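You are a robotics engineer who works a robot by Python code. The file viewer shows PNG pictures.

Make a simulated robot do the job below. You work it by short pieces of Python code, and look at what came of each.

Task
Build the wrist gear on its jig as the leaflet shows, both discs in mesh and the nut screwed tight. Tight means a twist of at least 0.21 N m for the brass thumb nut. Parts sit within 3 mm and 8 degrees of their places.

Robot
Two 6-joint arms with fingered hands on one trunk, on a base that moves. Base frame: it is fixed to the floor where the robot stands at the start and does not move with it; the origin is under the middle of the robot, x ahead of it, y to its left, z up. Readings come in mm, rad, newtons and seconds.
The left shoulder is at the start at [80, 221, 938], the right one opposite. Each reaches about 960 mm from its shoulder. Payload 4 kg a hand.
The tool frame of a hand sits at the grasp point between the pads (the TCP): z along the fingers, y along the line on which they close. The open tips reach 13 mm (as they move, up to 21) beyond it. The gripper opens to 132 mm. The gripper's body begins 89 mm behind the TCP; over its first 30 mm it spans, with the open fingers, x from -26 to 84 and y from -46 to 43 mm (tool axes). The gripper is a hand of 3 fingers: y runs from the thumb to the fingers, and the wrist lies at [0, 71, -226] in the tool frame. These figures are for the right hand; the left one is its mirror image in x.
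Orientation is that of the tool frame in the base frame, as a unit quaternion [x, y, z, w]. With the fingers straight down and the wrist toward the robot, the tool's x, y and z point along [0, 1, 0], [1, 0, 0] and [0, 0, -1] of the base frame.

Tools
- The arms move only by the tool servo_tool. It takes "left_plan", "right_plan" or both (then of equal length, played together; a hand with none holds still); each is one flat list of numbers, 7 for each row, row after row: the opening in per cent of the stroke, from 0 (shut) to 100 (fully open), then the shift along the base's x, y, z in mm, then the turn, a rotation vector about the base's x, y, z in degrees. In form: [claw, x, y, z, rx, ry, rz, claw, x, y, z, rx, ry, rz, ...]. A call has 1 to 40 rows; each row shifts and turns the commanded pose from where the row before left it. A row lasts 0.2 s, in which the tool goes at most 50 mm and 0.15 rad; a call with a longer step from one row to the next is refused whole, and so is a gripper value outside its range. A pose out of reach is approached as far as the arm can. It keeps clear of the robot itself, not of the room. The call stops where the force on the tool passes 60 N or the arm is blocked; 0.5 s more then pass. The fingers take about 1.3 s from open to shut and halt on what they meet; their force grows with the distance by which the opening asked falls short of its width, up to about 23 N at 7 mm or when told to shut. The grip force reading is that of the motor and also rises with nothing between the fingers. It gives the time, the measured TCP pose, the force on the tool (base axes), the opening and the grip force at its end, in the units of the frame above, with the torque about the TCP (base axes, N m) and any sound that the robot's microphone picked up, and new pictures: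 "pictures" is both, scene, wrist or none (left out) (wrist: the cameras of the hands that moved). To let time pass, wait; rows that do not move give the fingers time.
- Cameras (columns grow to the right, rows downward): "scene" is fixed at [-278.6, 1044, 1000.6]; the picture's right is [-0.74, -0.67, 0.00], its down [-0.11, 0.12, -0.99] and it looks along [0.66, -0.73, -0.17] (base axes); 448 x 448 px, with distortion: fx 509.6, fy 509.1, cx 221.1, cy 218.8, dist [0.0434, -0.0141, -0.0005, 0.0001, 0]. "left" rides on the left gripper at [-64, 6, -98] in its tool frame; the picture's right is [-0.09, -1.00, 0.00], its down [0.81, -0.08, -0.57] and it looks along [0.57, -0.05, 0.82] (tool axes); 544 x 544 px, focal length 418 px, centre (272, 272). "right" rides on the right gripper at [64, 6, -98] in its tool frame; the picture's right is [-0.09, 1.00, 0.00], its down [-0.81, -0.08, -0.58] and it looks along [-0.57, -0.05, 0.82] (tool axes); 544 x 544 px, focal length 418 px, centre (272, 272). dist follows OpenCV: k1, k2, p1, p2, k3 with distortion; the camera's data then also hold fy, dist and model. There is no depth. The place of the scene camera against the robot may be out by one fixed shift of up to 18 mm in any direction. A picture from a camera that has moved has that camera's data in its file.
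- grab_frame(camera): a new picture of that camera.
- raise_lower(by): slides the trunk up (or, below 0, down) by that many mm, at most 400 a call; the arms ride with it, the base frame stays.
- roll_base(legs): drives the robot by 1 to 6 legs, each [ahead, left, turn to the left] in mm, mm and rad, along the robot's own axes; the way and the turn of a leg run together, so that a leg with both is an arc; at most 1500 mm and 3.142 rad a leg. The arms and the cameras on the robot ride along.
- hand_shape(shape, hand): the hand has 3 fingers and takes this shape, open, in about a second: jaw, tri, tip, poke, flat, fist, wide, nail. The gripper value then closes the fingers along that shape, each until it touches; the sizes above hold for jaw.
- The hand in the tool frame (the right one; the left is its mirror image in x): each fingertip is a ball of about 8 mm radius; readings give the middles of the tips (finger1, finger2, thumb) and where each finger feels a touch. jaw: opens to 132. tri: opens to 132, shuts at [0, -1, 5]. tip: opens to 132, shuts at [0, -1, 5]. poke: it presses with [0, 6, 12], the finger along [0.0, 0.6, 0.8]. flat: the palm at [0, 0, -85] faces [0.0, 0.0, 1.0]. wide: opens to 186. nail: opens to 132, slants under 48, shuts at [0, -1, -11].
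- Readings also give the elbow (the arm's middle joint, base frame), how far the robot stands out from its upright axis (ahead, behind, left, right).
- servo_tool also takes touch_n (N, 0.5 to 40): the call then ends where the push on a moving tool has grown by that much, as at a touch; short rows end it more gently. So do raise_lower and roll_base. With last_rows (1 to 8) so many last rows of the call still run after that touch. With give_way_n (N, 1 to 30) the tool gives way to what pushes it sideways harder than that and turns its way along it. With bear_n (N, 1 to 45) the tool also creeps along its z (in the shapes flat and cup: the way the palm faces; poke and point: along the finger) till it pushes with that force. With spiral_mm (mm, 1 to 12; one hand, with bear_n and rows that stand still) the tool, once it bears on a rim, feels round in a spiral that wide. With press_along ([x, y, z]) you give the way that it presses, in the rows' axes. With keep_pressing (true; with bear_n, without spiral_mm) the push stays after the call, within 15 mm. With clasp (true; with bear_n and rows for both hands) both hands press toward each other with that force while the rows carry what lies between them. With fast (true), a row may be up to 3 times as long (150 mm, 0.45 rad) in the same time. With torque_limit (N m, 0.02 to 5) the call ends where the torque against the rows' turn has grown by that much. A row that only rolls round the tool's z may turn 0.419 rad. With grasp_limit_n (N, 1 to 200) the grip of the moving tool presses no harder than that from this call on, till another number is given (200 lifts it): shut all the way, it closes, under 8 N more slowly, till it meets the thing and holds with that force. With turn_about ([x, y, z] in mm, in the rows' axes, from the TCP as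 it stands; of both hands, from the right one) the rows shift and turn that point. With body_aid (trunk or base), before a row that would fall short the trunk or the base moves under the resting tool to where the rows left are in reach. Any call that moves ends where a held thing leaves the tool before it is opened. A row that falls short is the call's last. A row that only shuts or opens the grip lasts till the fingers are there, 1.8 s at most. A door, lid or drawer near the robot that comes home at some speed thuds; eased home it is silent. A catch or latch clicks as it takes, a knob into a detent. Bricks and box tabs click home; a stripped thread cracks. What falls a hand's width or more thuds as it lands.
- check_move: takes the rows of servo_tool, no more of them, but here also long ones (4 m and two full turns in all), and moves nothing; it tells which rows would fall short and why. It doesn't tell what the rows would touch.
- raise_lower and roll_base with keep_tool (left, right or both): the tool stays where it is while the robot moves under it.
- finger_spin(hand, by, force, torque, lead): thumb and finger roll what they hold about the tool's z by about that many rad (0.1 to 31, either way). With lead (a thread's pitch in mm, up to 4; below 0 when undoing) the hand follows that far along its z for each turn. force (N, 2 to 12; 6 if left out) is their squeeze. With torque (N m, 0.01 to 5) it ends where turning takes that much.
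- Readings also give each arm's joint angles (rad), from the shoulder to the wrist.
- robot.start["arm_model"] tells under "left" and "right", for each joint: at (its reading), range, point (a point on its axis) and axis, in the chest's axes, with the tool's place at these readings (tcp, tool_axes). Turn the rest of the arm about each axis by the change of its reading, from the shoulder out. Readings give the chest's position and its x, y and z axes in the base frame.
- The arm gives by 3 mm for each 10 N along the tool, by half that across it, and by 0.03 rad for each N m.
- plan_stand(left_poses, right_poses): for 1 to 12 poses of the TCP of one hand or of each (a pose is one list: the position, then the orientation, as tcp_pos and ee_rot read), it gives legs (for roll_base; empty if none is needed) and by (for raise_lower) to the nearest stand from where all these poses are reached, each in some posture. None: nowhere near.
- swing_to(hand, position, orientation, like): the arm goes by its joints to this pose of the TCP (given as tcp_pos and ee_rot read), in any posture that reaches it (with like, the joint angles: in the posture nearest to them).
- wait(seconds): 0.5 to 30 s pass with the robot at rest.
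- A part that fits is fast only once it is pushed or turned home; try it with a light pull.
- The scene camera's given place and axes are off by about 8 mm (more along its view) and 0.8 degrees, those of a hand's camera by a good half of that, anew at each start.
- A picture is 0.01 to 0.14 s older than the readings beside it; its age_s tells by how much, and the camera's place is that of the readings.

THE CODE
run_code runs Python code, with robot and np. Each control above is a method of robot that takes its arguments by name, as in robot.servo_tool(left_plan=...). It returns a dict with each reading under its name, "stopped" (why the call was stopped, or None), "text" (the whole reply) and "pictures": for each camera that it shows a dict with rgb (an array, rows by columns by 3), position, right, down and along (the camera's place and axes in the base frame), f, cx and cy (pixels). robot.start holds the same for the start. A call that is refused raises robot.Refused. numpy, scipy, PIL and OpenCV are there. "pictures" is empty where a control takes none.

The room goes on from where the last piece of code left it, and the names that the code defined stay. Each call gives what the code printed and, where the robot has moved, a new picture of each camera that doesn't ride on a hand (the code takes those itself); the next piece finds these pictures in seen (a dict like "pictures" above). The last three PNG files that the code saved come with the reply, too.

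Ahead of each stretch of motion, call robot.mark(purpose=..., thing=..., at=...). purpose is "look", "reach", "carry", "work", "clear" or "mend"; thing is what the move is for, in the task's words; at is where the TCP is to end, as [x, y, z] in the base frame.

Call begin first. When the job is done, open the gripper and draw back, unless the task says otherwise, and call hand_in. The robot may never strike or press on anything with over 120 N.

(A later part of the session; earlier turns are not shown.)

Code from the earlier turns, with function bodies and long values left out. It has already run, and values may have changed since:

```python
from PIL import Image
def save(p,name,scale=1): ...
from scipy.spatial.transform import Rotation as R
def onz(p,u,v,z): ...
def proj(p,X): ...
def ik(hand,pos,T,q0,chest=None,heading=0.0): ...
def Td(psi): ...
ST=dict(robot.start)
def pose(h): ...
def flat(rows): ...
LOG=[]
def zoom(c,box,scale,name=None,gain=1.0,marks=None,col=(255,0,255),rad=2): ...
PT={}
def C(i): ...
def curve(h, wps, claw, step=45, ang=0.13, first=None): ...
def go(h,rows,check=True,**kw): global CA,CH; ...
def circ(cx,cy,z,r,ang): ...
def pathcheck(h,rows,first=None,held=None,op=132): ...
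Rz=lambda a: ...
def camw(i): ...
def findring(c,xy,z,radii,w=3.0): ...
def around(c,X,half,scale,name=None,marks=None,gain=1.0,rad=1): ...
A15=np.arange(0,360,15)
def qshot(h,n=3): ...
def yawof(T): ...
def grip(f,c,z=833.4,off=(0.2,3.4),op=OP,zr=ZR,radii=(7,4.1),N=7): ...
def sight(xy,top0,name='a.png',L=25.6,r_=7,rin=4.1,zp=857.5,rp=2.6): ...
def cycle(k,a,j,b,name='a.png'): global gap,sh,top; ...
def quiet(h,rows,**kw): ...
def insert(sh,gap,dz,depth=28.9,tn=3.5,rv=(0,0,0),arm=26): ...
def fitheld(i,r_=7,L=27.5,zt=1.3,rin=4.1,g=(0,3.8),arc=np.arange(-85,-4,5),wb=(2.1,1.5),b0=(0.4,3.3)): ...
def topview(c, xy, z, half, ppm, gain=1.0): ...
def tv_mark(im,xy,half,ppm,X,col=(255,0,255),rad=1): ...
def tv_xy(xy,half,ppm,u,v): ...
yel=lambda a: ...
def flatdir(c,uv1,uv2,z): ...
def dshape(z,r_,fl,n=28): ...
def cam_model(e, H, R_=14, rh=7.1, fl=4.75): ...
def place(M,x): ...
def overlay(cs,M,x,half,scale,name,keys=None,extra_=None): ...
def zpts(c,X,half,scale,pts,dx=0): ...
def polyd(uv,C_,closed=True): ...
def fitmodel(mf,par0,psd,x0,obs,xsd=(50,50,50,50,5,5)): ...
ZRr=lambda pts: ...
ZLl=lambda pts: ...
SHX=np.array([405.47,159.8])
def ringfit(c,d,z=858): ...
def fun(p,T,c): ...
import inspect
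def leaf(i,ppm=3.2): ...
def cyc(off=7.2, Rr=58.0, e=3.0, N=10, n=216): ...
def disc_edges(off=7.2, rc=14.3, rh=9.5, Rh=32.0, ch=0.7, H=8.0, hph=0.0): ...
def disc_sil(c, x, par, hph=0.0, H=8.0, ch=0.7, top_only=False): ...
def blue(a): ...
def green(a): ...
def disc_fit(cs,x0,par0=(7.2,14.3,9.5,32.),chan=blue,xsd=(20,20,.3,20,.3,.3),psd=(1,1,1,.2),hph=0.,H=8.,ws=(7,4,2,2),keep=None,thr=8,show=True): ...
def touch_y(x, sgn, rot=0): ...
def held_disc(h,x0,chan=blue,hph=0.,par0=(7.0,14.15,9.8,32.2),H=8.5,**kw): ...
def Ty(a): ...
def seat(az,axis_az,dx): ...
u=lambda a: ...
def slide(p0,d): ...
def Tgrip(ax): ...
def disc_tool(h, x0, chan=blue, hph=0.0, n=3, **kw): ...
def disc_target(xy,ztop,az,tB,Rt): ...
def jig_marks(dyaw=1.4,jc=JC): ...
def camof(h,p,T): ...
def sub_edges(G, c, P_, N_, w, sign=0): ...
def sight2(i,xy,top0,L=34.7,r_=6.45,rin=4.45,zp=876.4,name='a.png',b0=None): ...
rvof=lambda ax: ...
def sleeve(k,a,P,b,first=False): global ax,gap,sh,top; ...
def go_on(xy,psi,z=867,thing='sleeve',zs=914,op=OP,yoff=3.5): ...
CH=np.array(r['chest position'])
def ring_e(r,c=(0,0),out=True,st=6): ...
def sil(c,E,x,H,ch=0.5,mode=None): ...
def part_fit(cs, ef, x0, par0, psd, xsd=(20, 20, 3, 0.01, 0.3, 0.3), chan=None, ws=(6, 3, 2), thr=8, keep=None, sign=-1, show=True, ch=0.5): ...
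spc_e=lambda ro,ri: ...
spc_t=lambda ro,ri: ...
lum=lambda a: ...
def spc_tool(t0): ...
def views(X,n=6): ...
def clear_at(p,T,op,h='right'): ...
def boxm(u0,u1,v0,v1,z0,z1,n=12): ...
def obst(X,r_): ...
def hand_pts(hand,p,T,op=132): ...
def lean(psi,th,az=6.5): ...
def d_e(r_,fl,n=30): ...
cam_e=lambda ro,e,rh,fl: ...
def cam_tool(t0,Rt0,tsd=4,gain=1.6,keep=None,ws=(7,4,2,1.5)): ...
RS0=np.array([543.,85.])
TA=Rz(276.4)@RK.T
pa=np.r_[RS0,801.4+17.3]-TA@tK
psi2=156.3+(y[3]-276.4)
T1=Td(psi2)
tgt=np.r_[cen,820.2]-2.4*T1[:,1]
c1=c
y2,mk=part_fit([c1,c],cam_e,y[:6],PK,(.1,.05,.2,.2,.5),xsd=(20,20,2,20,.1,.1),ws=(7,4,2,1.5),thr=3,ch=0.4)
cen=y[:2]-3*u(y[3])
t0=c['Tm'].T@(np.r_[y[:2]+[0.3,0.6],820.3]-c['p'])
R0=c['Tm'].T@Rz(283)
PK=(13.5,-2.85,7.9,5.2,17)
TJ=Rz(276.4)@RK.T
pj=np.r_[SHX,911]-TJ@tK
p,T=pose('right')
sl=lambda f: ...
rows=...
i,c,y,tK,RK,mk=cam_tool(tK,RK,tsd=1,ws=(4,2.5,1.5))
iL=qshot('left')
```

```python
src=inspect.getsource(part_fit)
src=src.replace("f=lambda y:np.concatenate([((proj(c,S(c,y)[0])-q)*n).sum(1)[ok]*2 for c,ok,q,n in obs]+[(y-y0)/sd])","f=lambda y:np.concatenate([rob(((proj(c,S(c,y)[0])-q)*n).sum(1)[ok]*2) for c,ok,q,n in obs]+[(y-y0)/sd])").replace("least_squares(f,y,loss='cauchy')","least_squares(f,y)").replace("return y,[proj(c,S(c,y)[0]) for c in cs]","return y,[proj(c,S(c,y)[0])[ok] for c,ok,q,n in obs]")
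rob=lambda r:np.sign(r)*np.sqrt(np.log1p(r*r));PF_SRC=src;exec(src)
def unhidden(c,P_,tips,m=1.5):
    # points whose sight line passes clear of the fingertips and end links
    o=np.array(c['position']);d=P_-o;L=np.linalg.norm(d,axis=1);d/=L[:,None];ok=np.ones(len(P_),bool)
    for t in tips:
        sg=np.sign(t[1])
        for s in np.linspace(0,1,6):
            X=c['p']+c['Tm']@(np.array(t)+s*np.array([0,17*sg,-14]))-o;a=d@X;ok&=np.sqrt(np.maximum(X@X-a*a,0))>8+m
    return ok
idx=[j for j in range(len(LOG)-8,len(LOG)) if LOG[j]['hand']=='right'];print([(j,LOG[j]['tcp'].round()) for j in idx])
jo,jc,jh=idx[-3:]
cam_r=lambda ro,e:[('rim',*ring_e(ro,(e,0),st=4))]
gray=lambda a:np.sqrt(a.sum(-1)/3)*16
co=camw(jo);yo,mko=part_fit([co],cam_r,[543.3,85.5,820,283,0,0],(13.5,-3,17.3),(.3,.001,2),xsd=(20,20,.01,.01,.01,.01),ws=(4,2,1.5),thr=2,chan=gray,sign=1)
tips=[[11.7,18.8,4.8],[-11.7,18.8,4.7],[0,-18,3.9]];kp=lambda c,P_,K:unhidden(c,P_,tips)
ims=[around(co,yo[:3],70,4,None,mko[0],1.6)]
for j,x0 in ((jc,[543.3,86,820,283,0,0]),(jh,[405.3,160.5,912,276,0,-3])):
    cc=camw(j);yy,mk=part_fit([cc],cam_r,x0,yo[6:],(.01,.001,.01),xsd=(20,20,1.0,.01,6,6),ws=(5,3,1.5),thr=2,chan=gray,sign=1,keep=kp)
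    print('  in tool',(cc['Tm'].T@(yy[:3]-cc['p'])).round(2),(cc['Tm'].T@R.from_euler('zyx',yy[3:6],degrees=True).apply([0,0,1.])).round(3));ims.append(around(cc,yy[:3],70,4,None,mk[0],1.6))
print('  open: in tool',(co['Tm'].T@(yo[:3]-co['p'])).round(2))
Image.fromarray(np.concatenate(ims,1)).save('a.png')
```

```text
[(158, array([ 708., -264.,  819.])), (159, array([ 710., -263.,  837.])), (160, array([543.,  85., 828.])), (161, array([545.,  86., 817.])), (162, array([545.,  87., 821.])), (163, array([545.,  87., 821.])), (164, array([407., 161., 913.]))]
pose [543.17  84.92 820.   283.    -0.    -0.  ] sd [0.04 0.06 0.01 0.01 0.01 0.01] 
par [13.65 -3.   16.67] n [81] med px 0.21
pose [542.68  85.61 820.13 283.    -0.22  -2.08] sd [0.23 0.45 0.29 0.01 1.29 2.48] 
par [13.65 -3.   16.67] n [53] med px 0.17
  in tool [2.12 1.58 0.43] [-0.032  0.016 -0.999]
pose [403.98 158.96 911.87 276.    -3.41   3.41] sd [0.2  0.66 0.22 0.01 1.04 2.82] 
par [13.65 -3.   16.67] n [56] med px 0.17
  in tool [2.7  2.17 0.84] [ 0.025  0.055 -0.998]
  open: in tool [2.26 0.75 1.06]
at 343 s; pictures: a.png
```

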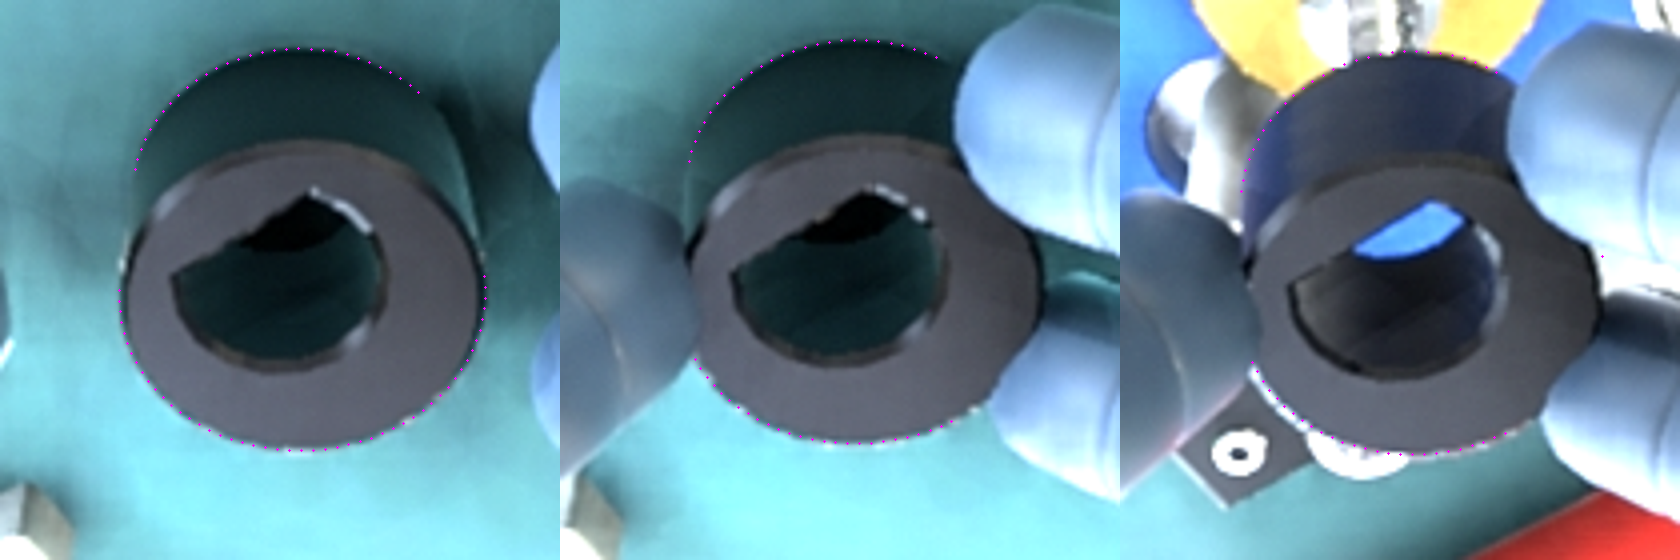

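```python
def cam_full(ro,e,rh,fl,rt):
    a=ring_e(rt,(e,0),st=4);return [('rim',*ring_e(ro,(e,0),st=4)),('facetop',*a),('hole',*d_e(rh,fl,40)),('holetop',*d_e(rh+0.3,fl+0.3,40))]
def kfull(tips):
    def kp(c,P_,K):
        ok=np.array([(k[0]=='rim') or (k[0]=='facetop' and k[1]>0.25) or (k[0]=='hole' and k[1]>0.42) or (k[0]=='holetop' and (k[1]>0.15 or k[1]<-0.3)) for k in K])
        return ok&(unhidden(c,P_,tips) if tips is not None and c['hand']=='right' else True)
    return kp
yo,mko=part_fit([co],cam_full,[543.2,84.9,820,283,0,0],(13.65,-3,7.2,4.9,13.2,16.7),(.3,.2,.4,.4,.5,2),xsd=(20,20,.01,20,.01,.01),ws=(2.5,1.5,1.5),thr=1.5,chan=gray,sign=0,keep=kfull(None),ch=0.4)
ims=[around(co,yo[:3],70,4,None,mko[0],1.6)]
for j,x0 in ((jc,[542.7,85.6,820,283,0,0]),(jh,[404.7,160.3,911.5,276,0,0])):
    cc=camw(j);yy,mk=part_fit([cc],cam_full,x0,yo[6:],(.01,)*6,xsd=(20,20,1.5,20,6,6),ws=(4,2.5,1.5),thr=1.5,chan=gray,sign=0,keep=kfull(tips),ch=0.4)
    print('  in tool',(cc['Tm'].T@(yy[:3]-cc['p'])).round(2),(cc['Tm'].T@R.from_euler('zyx',yy[3:6],degrees=True).apply([0,0,1.])).round(3));ims.append(around(cc,yy[:3],70,4,None,mk[0],1.6))
PKF=yo[6:].copy();Image.fromarray(np.concatenate(ims,1)).save('a.png')
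cl=camw(iL);Rd=R.from_euler('zyx',yy[3:6],degrees=True).as_matrix();a=np.arange(0,360,8)
mk=np.r_[circ(-3,0,0,13.6,a)@Rd.T+yy[:3],circ(-3,0,-17,13.6,a)@Rd.T+yy[:3],circ(*SHX,864,7,A15),circ(*SHX,887.9,3.5,A15),circ(*PT['P1'][:2],876.4,3,A15)]
zoom(cl,(170,220,270,320),9,'l.png',1.5,proj(cl,mk),rad=1)
sm=np.r_[dshape(0,6.9,4.6)]@Rz(276.4).T+[*SHX,864]
around(cc,np.r_[SHX,860],40,11,'b.png',proj(cc,sm),gain=0.9)
```

```text
pose [542.96  85.12 820.   281.01   0.     0.  ] sd [0.04 0.06 0.01 0.91 0.01 0.01] 
par [13.66 -2.7   6.78  4.36 13.65 16.32] n [168] med px 0.21
pose [542.42  85.45 820.36 281.02  -0.3   -0.84] sd [0.06 0.1  0.19 0.9  0.28 0.15] 
par [13.66 -2.7   6.78  4.37 13.65 16.32] n [131] med px 0.21
  in tool [2.36 1.78 0.21] [-0.011  0.011 -1.   ]
pose [404.48 159.15 912.78 275.92  -0.21   1.71] sd [0.09 0.13 0.22 1.07 0.35 0.18] 
par [13.66 -2.7   6.79  4.37 13.65 16.32] n [123] med px 0.33
  in tool [ 2.28  1.81 -0.05] [-0.024  0.015 -1.   ]
at 343 s; pictures: a.png, l.png, b.png
```

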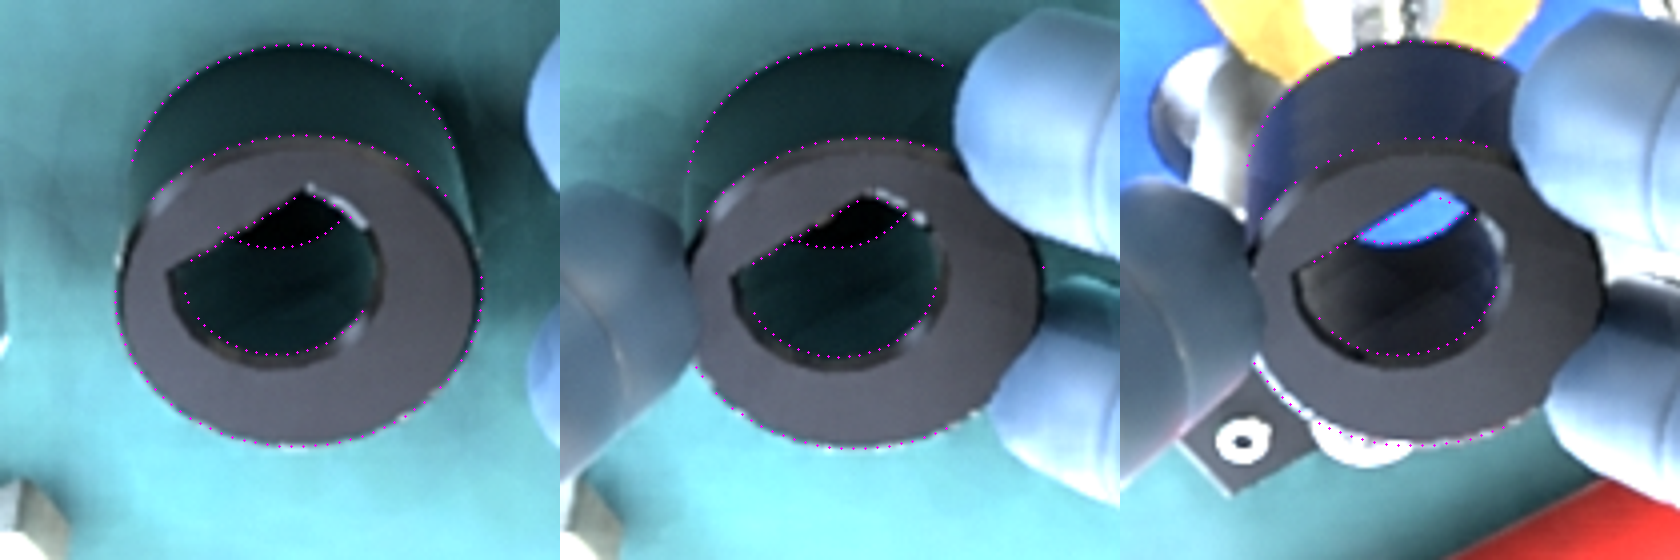

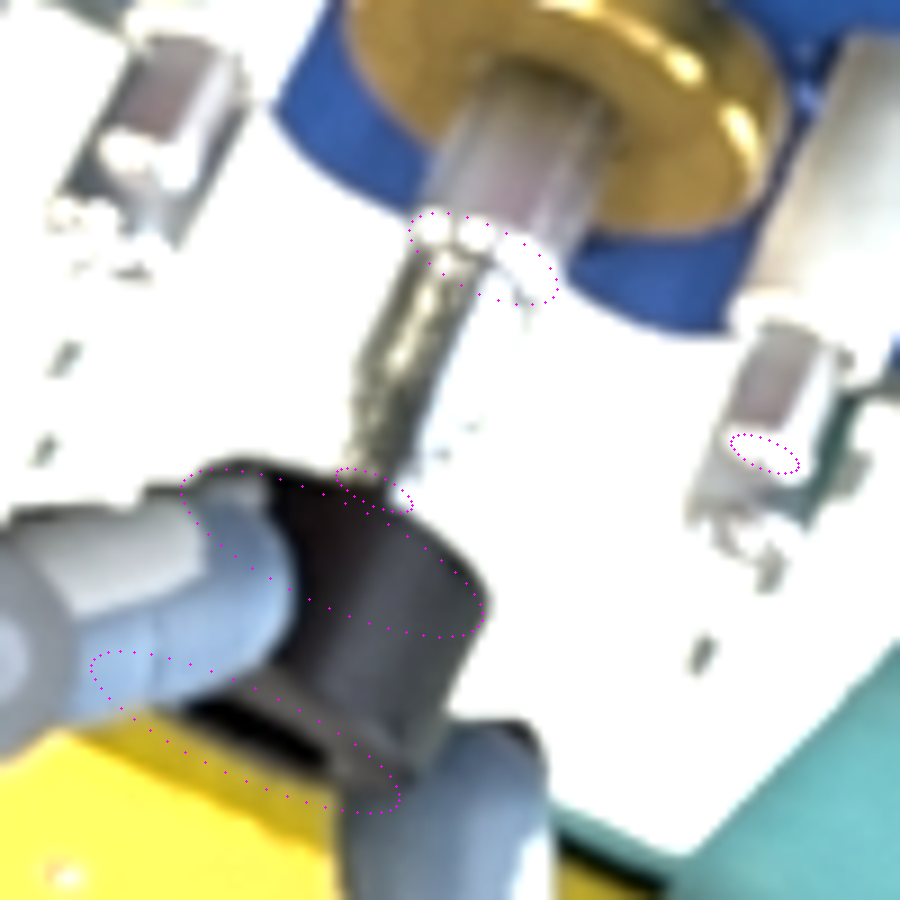

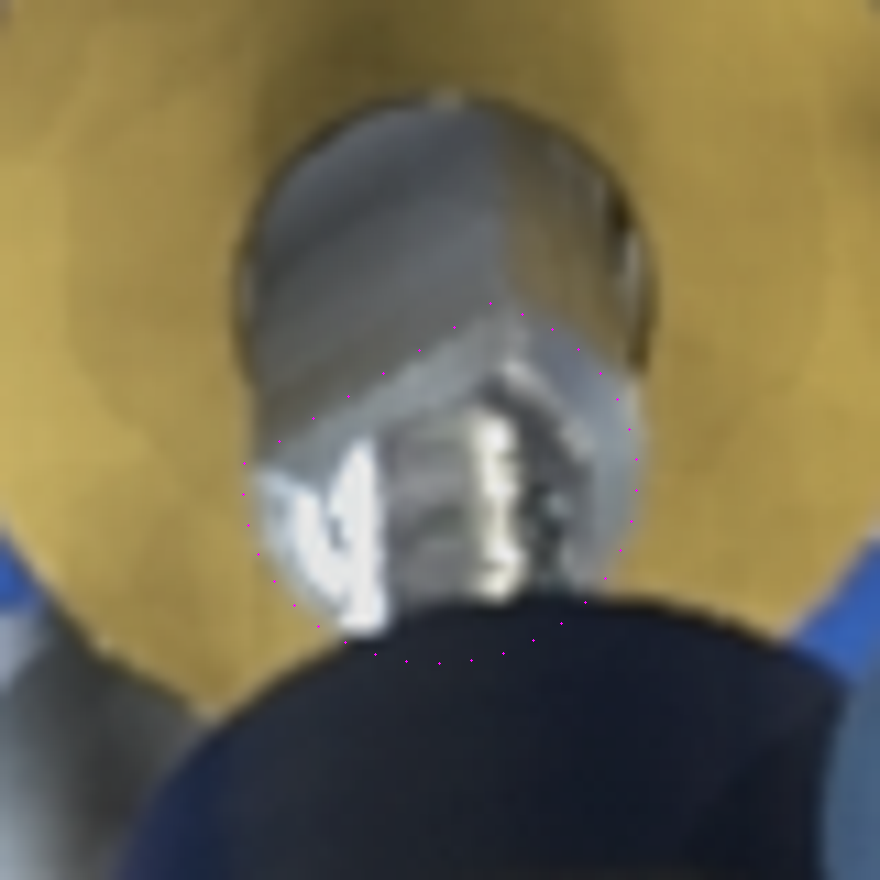

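```python
r=go('right',[[0,0.45,0.6,-4,-1,0,0.4]]+[[0,0,0,-2,0,0,0]]*3+[[0,0,0,-4.25,0,0,0]]*4,check=False,touch_n=3.5)
def cam_now(t0,Rt0):
    i=qshot('right');cc=camw(i);x0=np.r_[cc['p']+cc['Tm']@t0,R.from_matrix(cc['Tm']@Rt0).as_euler('zyx',degrees=True)]
    yy,mk=part_fit([cc],cam_full,x0,PKF,(.01,)*6,xsd=(20,20,1.0,20,3,3),ws=(3,2,1.5),thr=1.5,chan=gray,sign=0,keep=lambda c,P_,K:kfull(tips)(c,P_,K)&np.array([k[0]!='hole' for k in K]),ch=0.4)
    print('  in tool',(cc['Tm'].T@(yy[:3]-cc['p'])).round(2));return cc,yy,mk[0]
tK=np.array([2.1,1.8,0.3]);RK=cc['Tm'].T@Rd
cc,yy,mk=cam_now(tK,RK)
for nm,xy_,z,rr in [('SH',SHX,887.9,(2.9,)),('P3',PT['P3'][:2],876.4,(2.0,))]:
    f,s=findring(cc,xy_,z,rr,w=1.5);print(nm,f.round(2),(f-xy_).round(2),round(s,1))
zoom(cc,(130,60,430,380),3.5,'a.png',1.2,marks=np.r_[mk,proj(cc,jig_marks())],rad=1);iL=qshot('left');zoom(LOG[iL],(160,190,280,310),8,'l.png',1.3)
```

```text
t 344.8 stopped None
  right pos [408.4 160.7 887.2] yaw 157.8 z [ 0.002  0.037 -0.999] F [0.4, 0.0, -0.3] M [-0.04, 0.01, 0.02] open 20.8 gf 6.9 q [-0.99  0.3   0.    1.7   2.46  1.76  1.18]
   ['right_touch: [[7.3, 13.7, 4.2], [-8.7, 13.8, 4.9], [-0.6, -10.1, 4.1]]']
pose [405.74 159.54 887.32 -87.06   0.16  -0.29] sd [0.08 0.11 0.2  1.15 0.33 0.19] 
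par [13.66 -2.7   6.78  4.36 13.65 16.32] n [101] med px 0.22
  in tool [2.22 1.96 0.43]
SH [406.97 161.1 ] [1.5 1.3] 16.6
P3 [410.26 128.15] [1.3 0.6] 12.7
at 345 s; pictures: scene, a.png, l.png
```

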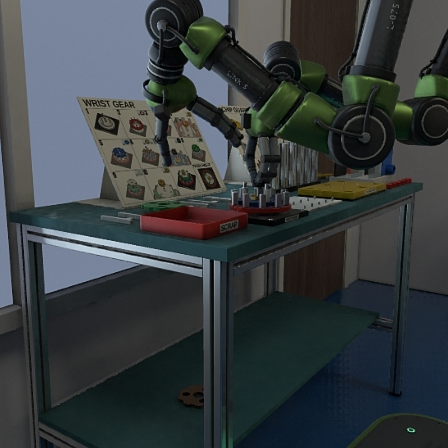

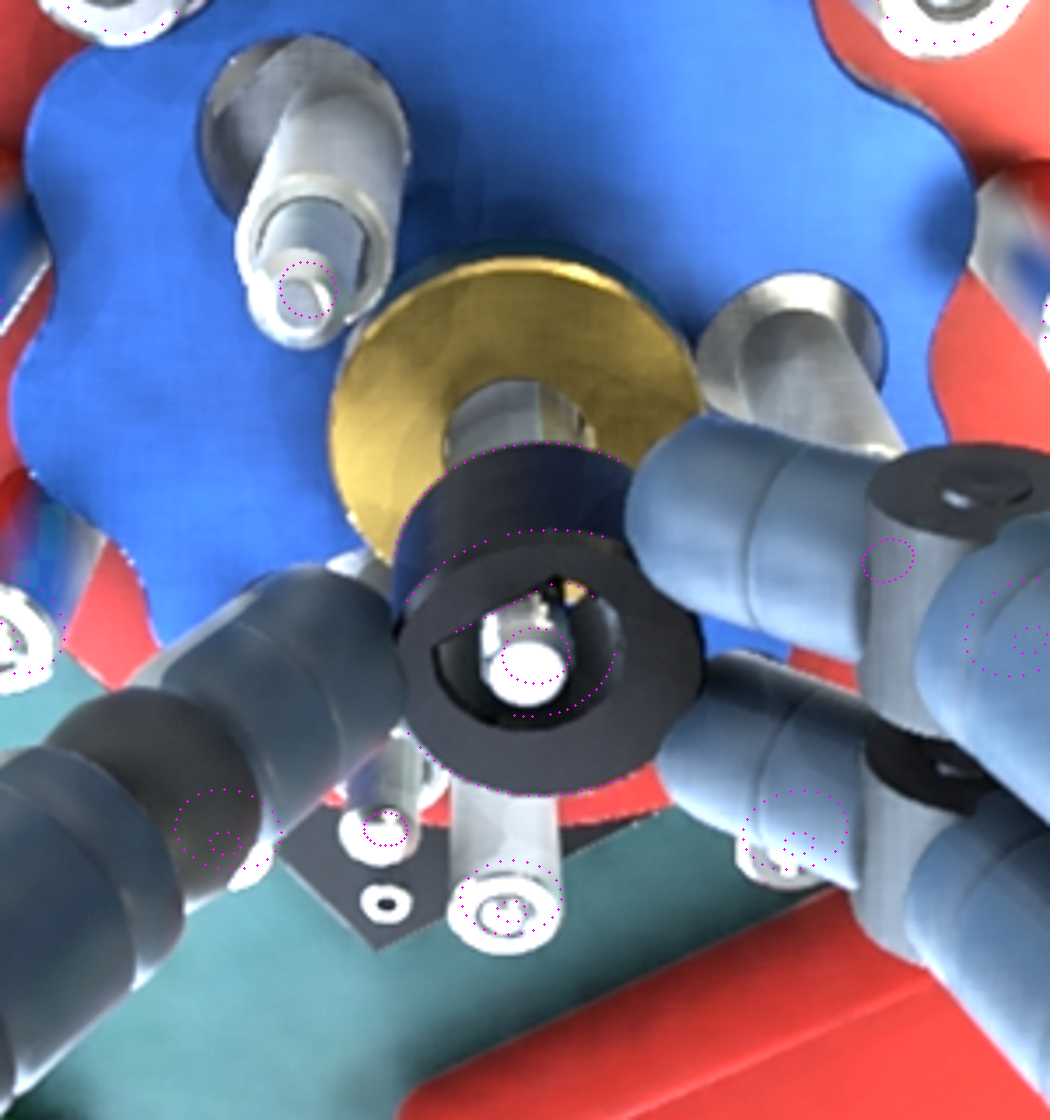

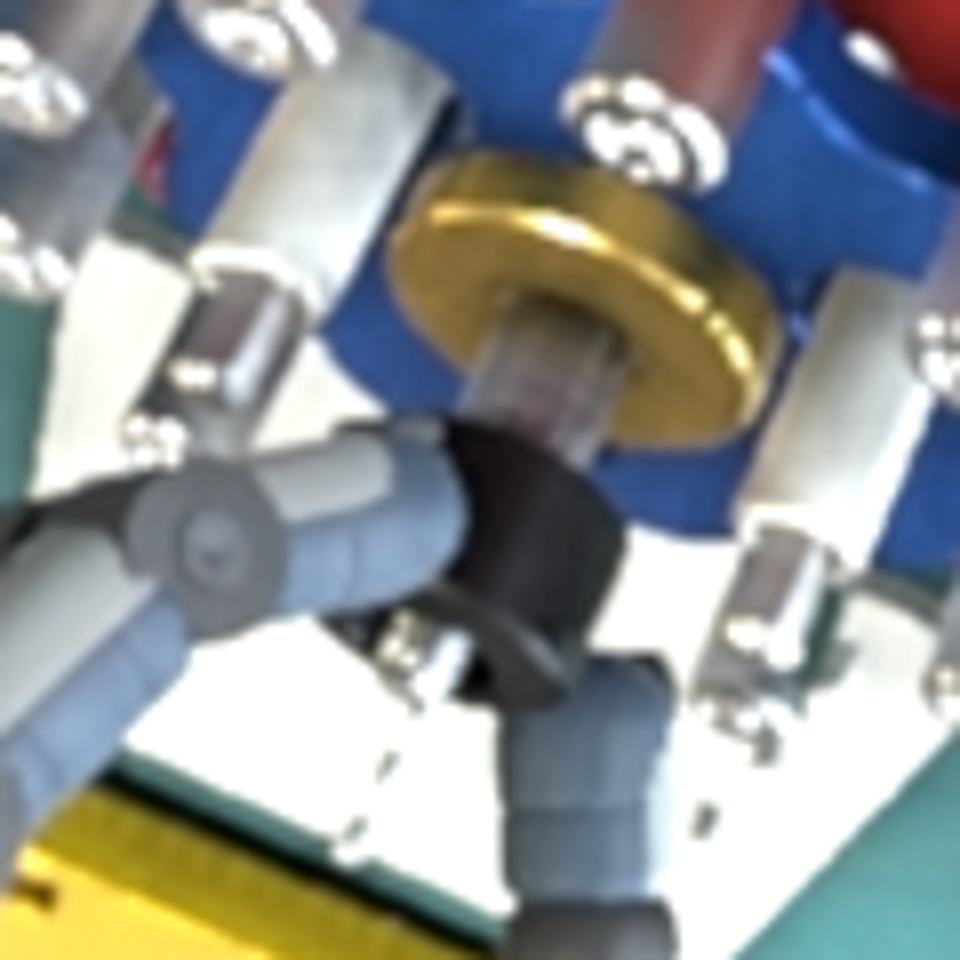

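```python
z0=ST['right_tcp_pos'][2]
r=go('right',[[0,0.3,0.65,-2,0,0,0.5]]+[[0,0,0,-1.6,0,0,0]]*6,check=False,touch_n=3.5);print(z0-ST['right_tcp_pos'][2])
cc,yy,mk=cam_now(tK,RK)
zoom(cc,(130,60,430,380),3.5,'a.png',1.2,marks=np.r_[mk,proj(cc,jig_marks())],rad=1);iL=qshot('left');zoom(LOG[iL],(160,190,280,310),8,'l.png',1.3)
```

```text
t 346.7 stopped None
  right pos [407.5 161.  874.4] yaw 158.3 z [ 0.002  0.036 -0.999] F [-1.1, -1.1, -0.1] M [-0.04, -0.01, -0.02] open 20.3 gf 6.9 q [-0.99  0.3   0.    1.68  2.47  1.73  1.19]
   ['right_touch: [[7.6, 14.1, 4.9], [-9.3, 14.2, 5.1], [-1.3, -10.7, 4.7]]']
12.800000000000068
pose [404.74 159.31 875.13 -81.95   1.25  -2.98] sd [0.07 0.12 0.22 1.1  0.33 0.19] 
par [13.66 -2.7   6.78  4.36 13.65 16.32] n [100] med px 0.24
  in tool [ 2.37  1.65 -0.2 ]
at 347 s; pictures: scene, a.png, l.png
```

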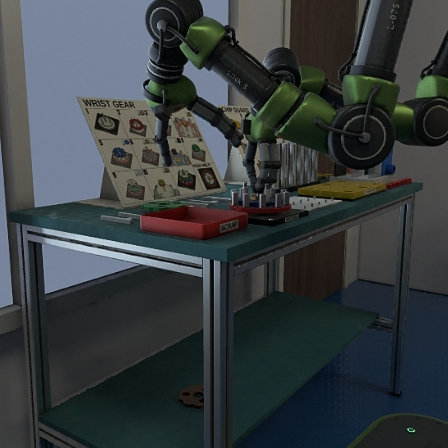

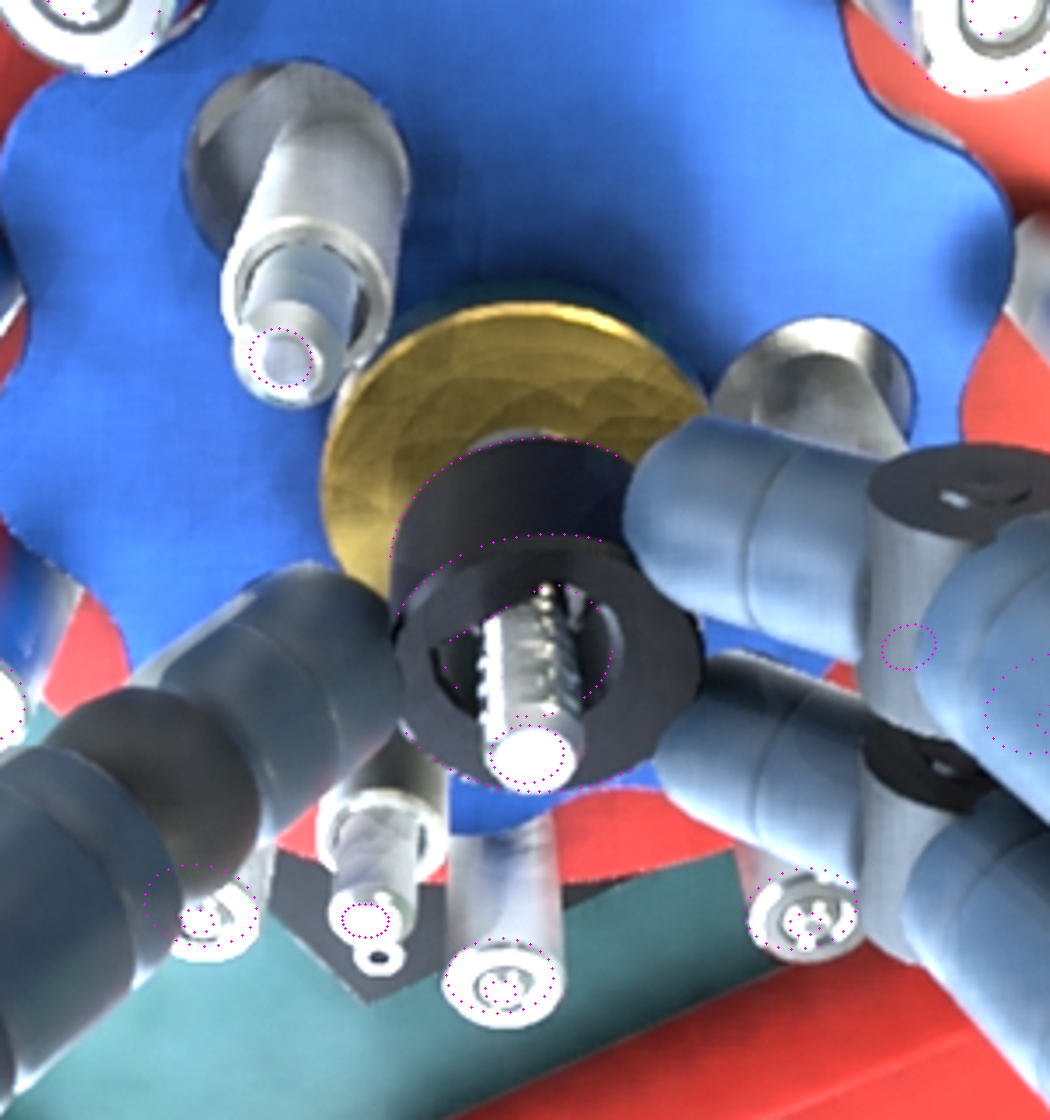

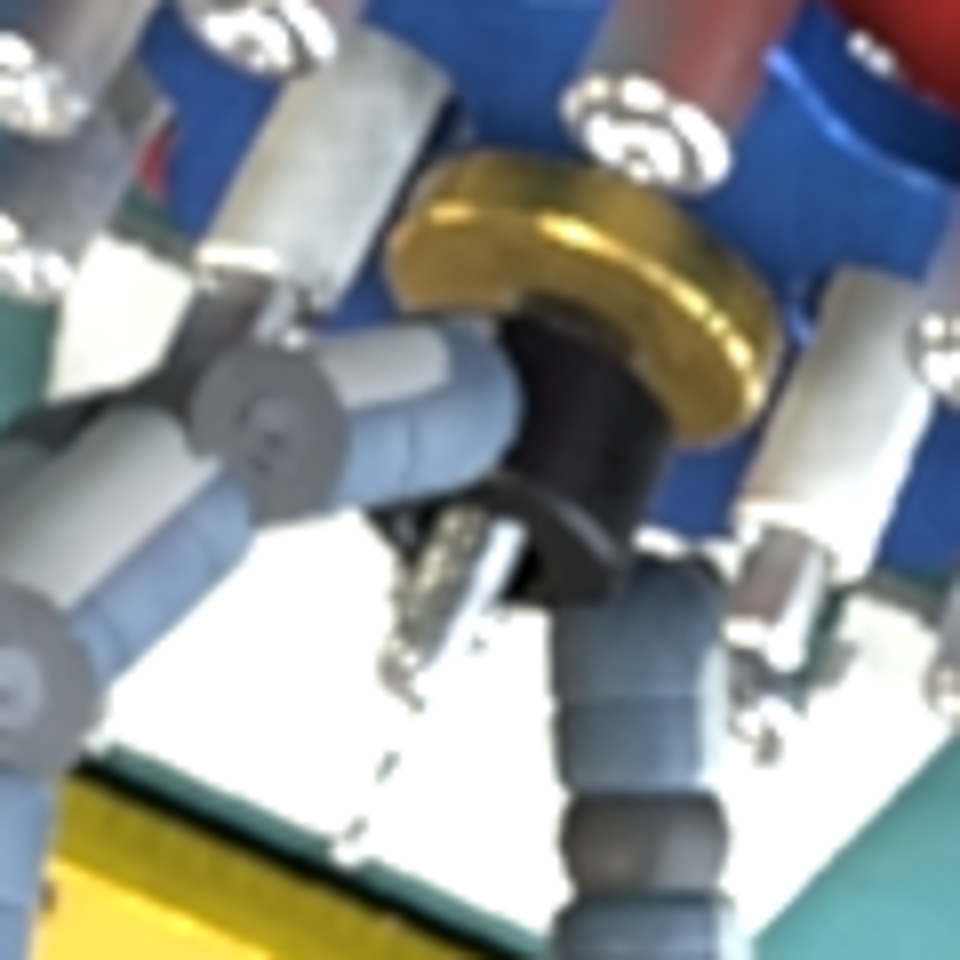

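```python
robot.mark(purpose='clear',thing='black cam',at=[407,161,905])
r=go('right',[[21,0,0,0,0,0,0]],check=False)
i=qshot('right');cc=camw(i)
yy,mk=part_fit([cc],cam_full,[*SHX,863.5,276.4,0,0],PKF,(.01,)*6,xsd=(2,2,6,5,2,2),ws=(5,3,1.5),thr=1.5,chan=gray,sign=0,keep=lambda c,P_,K:kfull(r['right_fingertips'])(c,P_,K)&np.array([k[0] in('rim',) for k in K]),ch=0.4)
zoom(cc,(130,60,430,380),3.5,'a.png',1.2,marks=mk[0],rad=1);iL=qshot('left');zoom(LOG[iL],(160,190,280,310),8,'l.png',1.3)
```

```text
t 347.7 stopped None
  right pos [407.8 161.  874.5] yaw 158.4 z [ 0.003  0.038 -0.999] F [0.4, -0.3, 0.0] M [0.01, 0.04, 0.02] open 25.2 gf 0.0 q [-0.99  0.29  0.    1.68  2.47  1.73  1.19]
   ['left_mean force: [0.13, -0.05, 0.09]', 'right_mean force: [-0.06, -1.15, 0.0]', 'right_touch: [[5.1, 32.7, -1.0], -, -]']
pose [404.79 158.32 867.67 277.34   1.27   0.57] sd [0.26 0.32 0.26 4.92 0.85 1.26] 
par [13.66 -2.7   6.78  4.36 13.65 16.32] n [71] med px 0.18
at 348 s; pictures: scene, a.png, l.png
```

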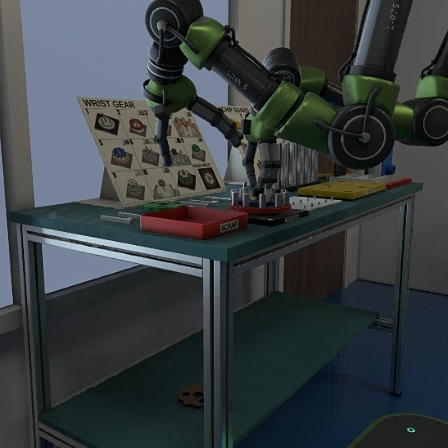

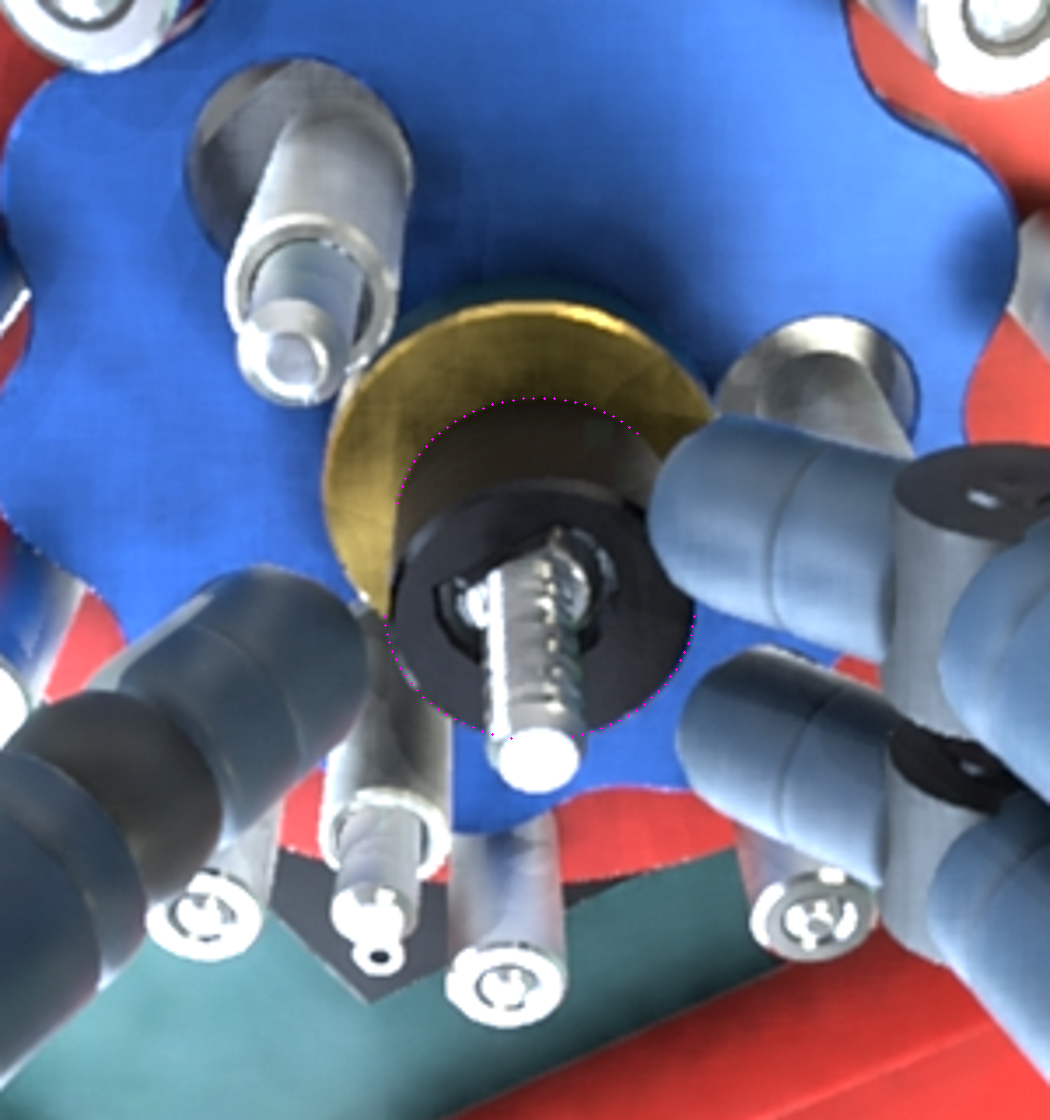

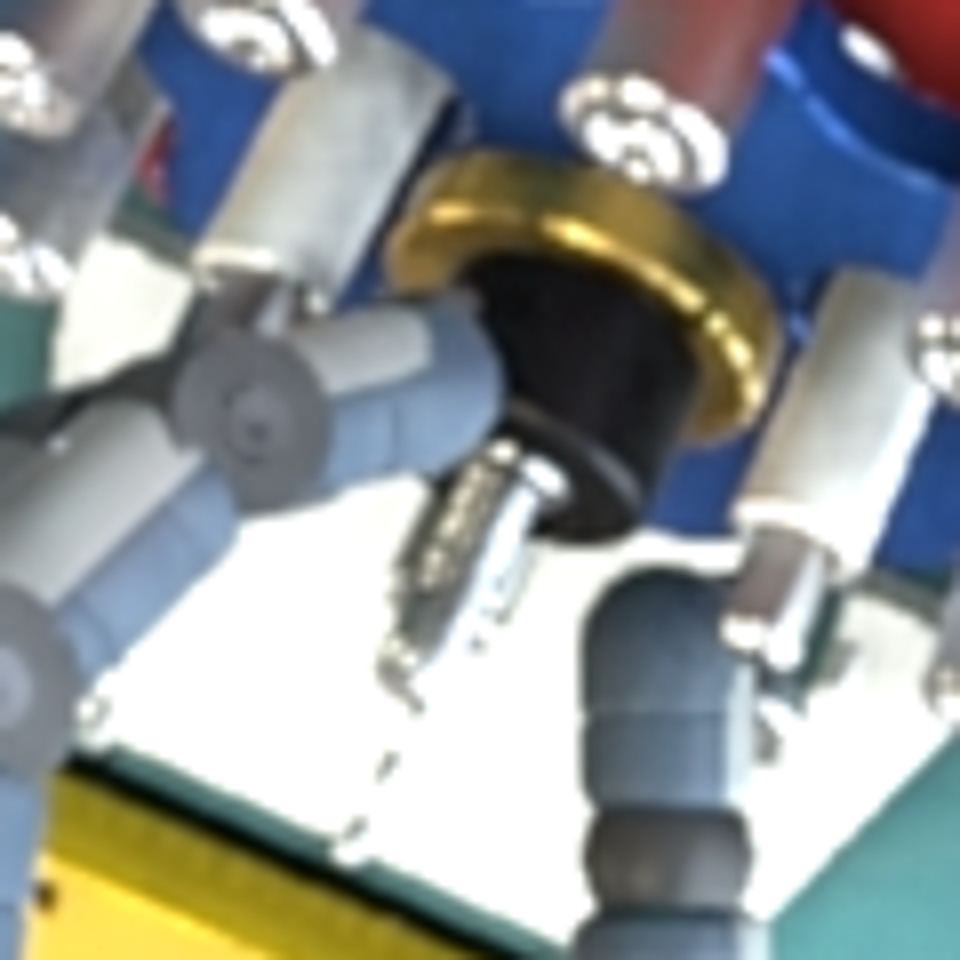

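```python
GR=np.array([613.3,254.]);CV=np.array([611.,-62.])
q0=[0.1,0.4,0,1.4,-0.3,-1.2,-2.8]
for nm,p,a in [('grn',[*GR,817],189.75),('grn',[*GR,865],189.75),('jig',[405,163,905],218),('jig',[405,163,872],218)]:
    q,e=ik('left',np.array(p,float),Td(a),q0,CH);print(nm,p,a,q.round(2),round(e,2),clear_at(p,Td(a),120,'left'))
for p in ([*CV,812],[620,-10,812],[620,43,820]):
    print(p,[(a,round(ik('right',np.array(p,float),Td(a),[-0.4,0.4,0,1.4,2.6,1.3,0.8],CH)[1],1),clear_at(p,Td(a),100)['rack'][0]) for a in (100,120,140,160,170,180,186)])
vs=views(np.array([*CV,806]),6);print(vs)
cov_e=lambda ro,rc,rh,Rh:[('rim',*ring_e(ro,st=4))]+[('htop',*ring_e(rc,out=False,st=20))]+[('htop',*ring_e(rh,Rh*u(a),out=False,st=20)) for a in (0,120,240)]
ims=[around(camw(v[1]),np.array([*CV,804]),100,2.5) for v in vs[:6]]
Image.fromarray(np.concatenate([np.concatenate(ims[:3],1),np.concatenate(ims[3:6],1)],0)).save('a.png')
zoom(LOG[91],(100,230,330,400),5,'b.png',1.2)
```

```text
grn [np.float64(613.3), np.float64(254.0), 817] 189.75 [ 0.04  0.23  0.    1.59 -0.09 -1.13 -3.  ] 0.18 {'leaf': (4, 5), 'chip': (513, 14), 'rack': (345, 14)}
grn [np.float64(613.3), np.float64(254.0), 865] 189.75 [ 0.04  0.26  0.    1.69 -0.1  -1.26 -3.  ] 2.32 {'leaf': (28, 5), 'chip': (520, 14), 'rack': (348, 14)}
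jig [405, 163, 905] 218 [-0.37 -0.15  0.    2.3  -0.59 -1.71 -2.33] 0.0 {'leaf': (248, 5), 'chip': (558, 14), 'rack': (320, 14)}
jig [405, 163, 872] 218 [-0.37 -0.19  0.    2.23 -0.59 -1.62 -2.27] 0.0 {'leaf': (235, 5), 'chip': (548, 14), 'rack': (313, 14)}
[np.float64(611.0), np.float64(-62.0), 812] [(100, np.float64(0.0), 7), (120, np.float64(0.0), 20), (140, np.float64(0.0), 32), (160, np.float64(0.0), 10), (170, np.float64(0.0), 3), (180, np.float64(6.5), 0), (186, np.float64(17.6), -1)]
[620, -10, 812] [(100, np.float64(0.0), 56), (120, np.float64(0.0), 69), (140, np.float64(0.0), 76), (160, np.float64(0.0), 59), (170, np.float64(0.0), 54), (180, np.float64(0.0), 50), (186, np.float64(8.6), 50)]
[620, 43, 820] [(100, np.float64(0.0), 110), (120, np.float64(0.0), 121), (140, np.float64(0.0), 128), (160, np.float64(0.0), 112), (170, np.float64(0.0), 107), (180, np.float64(0.0), 103), (186, np.float64(0.0), 103)]
[(142, 15, 'right', array([270., 256.])), (165, 14, 'right', array([275., 225.])), (218, 51, 'right', array([ 25., 370.])), (218, 52, 'right', array([ 24., 370.])), (218, 53, 'right', array([ 24., 370.])), (230, 61, 'right', array([127., 430.]))]
at 348 s; pictures: a.png, b.png
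```

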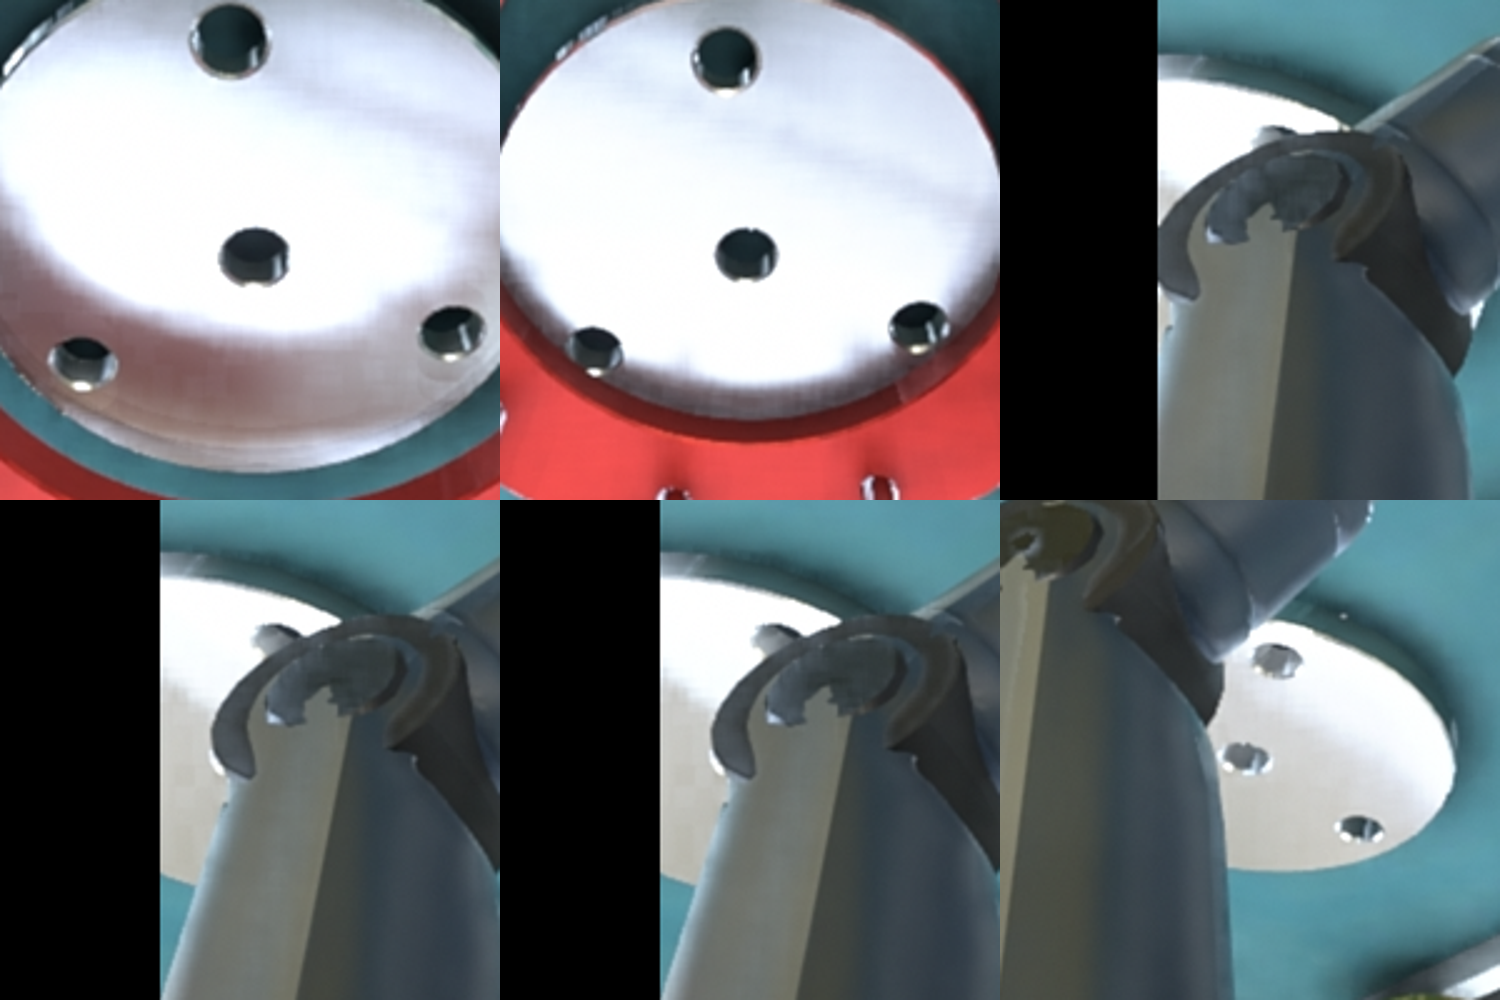

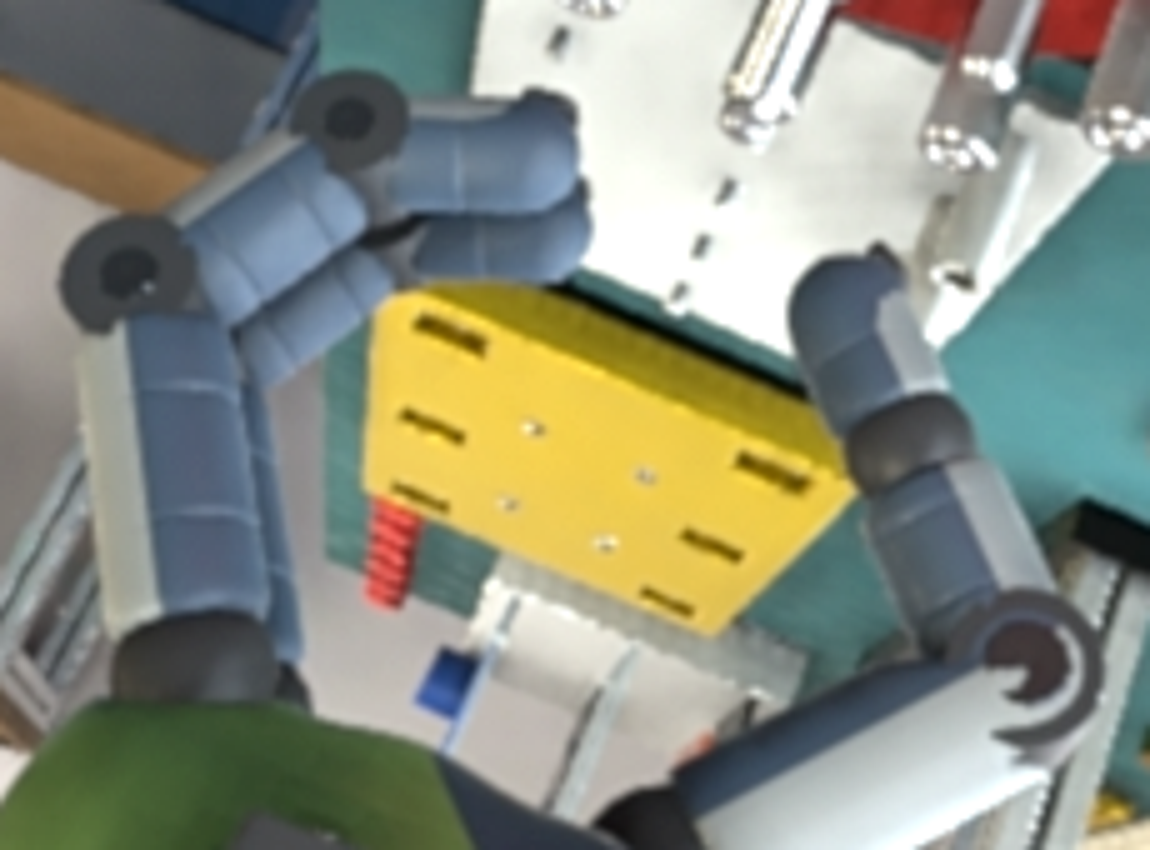

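```python
c_=camw(103);print(onz(c_,411,495,802),onz(c_,30,527,802))
im=topview(c_,(625,254),809,95,5);Image.fromarray(im).save('a.png')
pl,Tl=pose('left');TG=Td(191);pg=np.r_[GR+[0,0],868]
sl=lambda f:R.from_rotvec(f*R.from_matrix(TG@Tl.T).as_rotvec()).as_matrix()@Tl
rowsL=curve('left',[(np.array([500,325,935.]),Rz(6)@sl(0.55)),(np.array([585,272,895.]),Rz(3)@sl(0.95)),(pg,TG)],lambda s:100-13*min(1,2*s),step=26)
print(len(rowsL),robot.check_move(left_plan=flat(rowsL+[[87,0,0,-25,0,0,0]]*2))['text'])
```

```text
[699.7599963  305.89276513 802.        ] [725.66923157  67.41504321 802.        ]
11 left hand would fall short: row 10, 11 (row 10: the arm would meet the other arm; short by 12.0 mm and 0.017 rad; another posture of the arm reaches the last pose; with body_aid the robot looks for a place from which the rows are in reach)
left fingertips at the last pose, as now bent (base frame): [[540.0, 251.0, 814.0], [544.0, 228.0, 814.0], [688.0, 268.0, 815.0]]
at 348 s; pictures: scene, a.png
```

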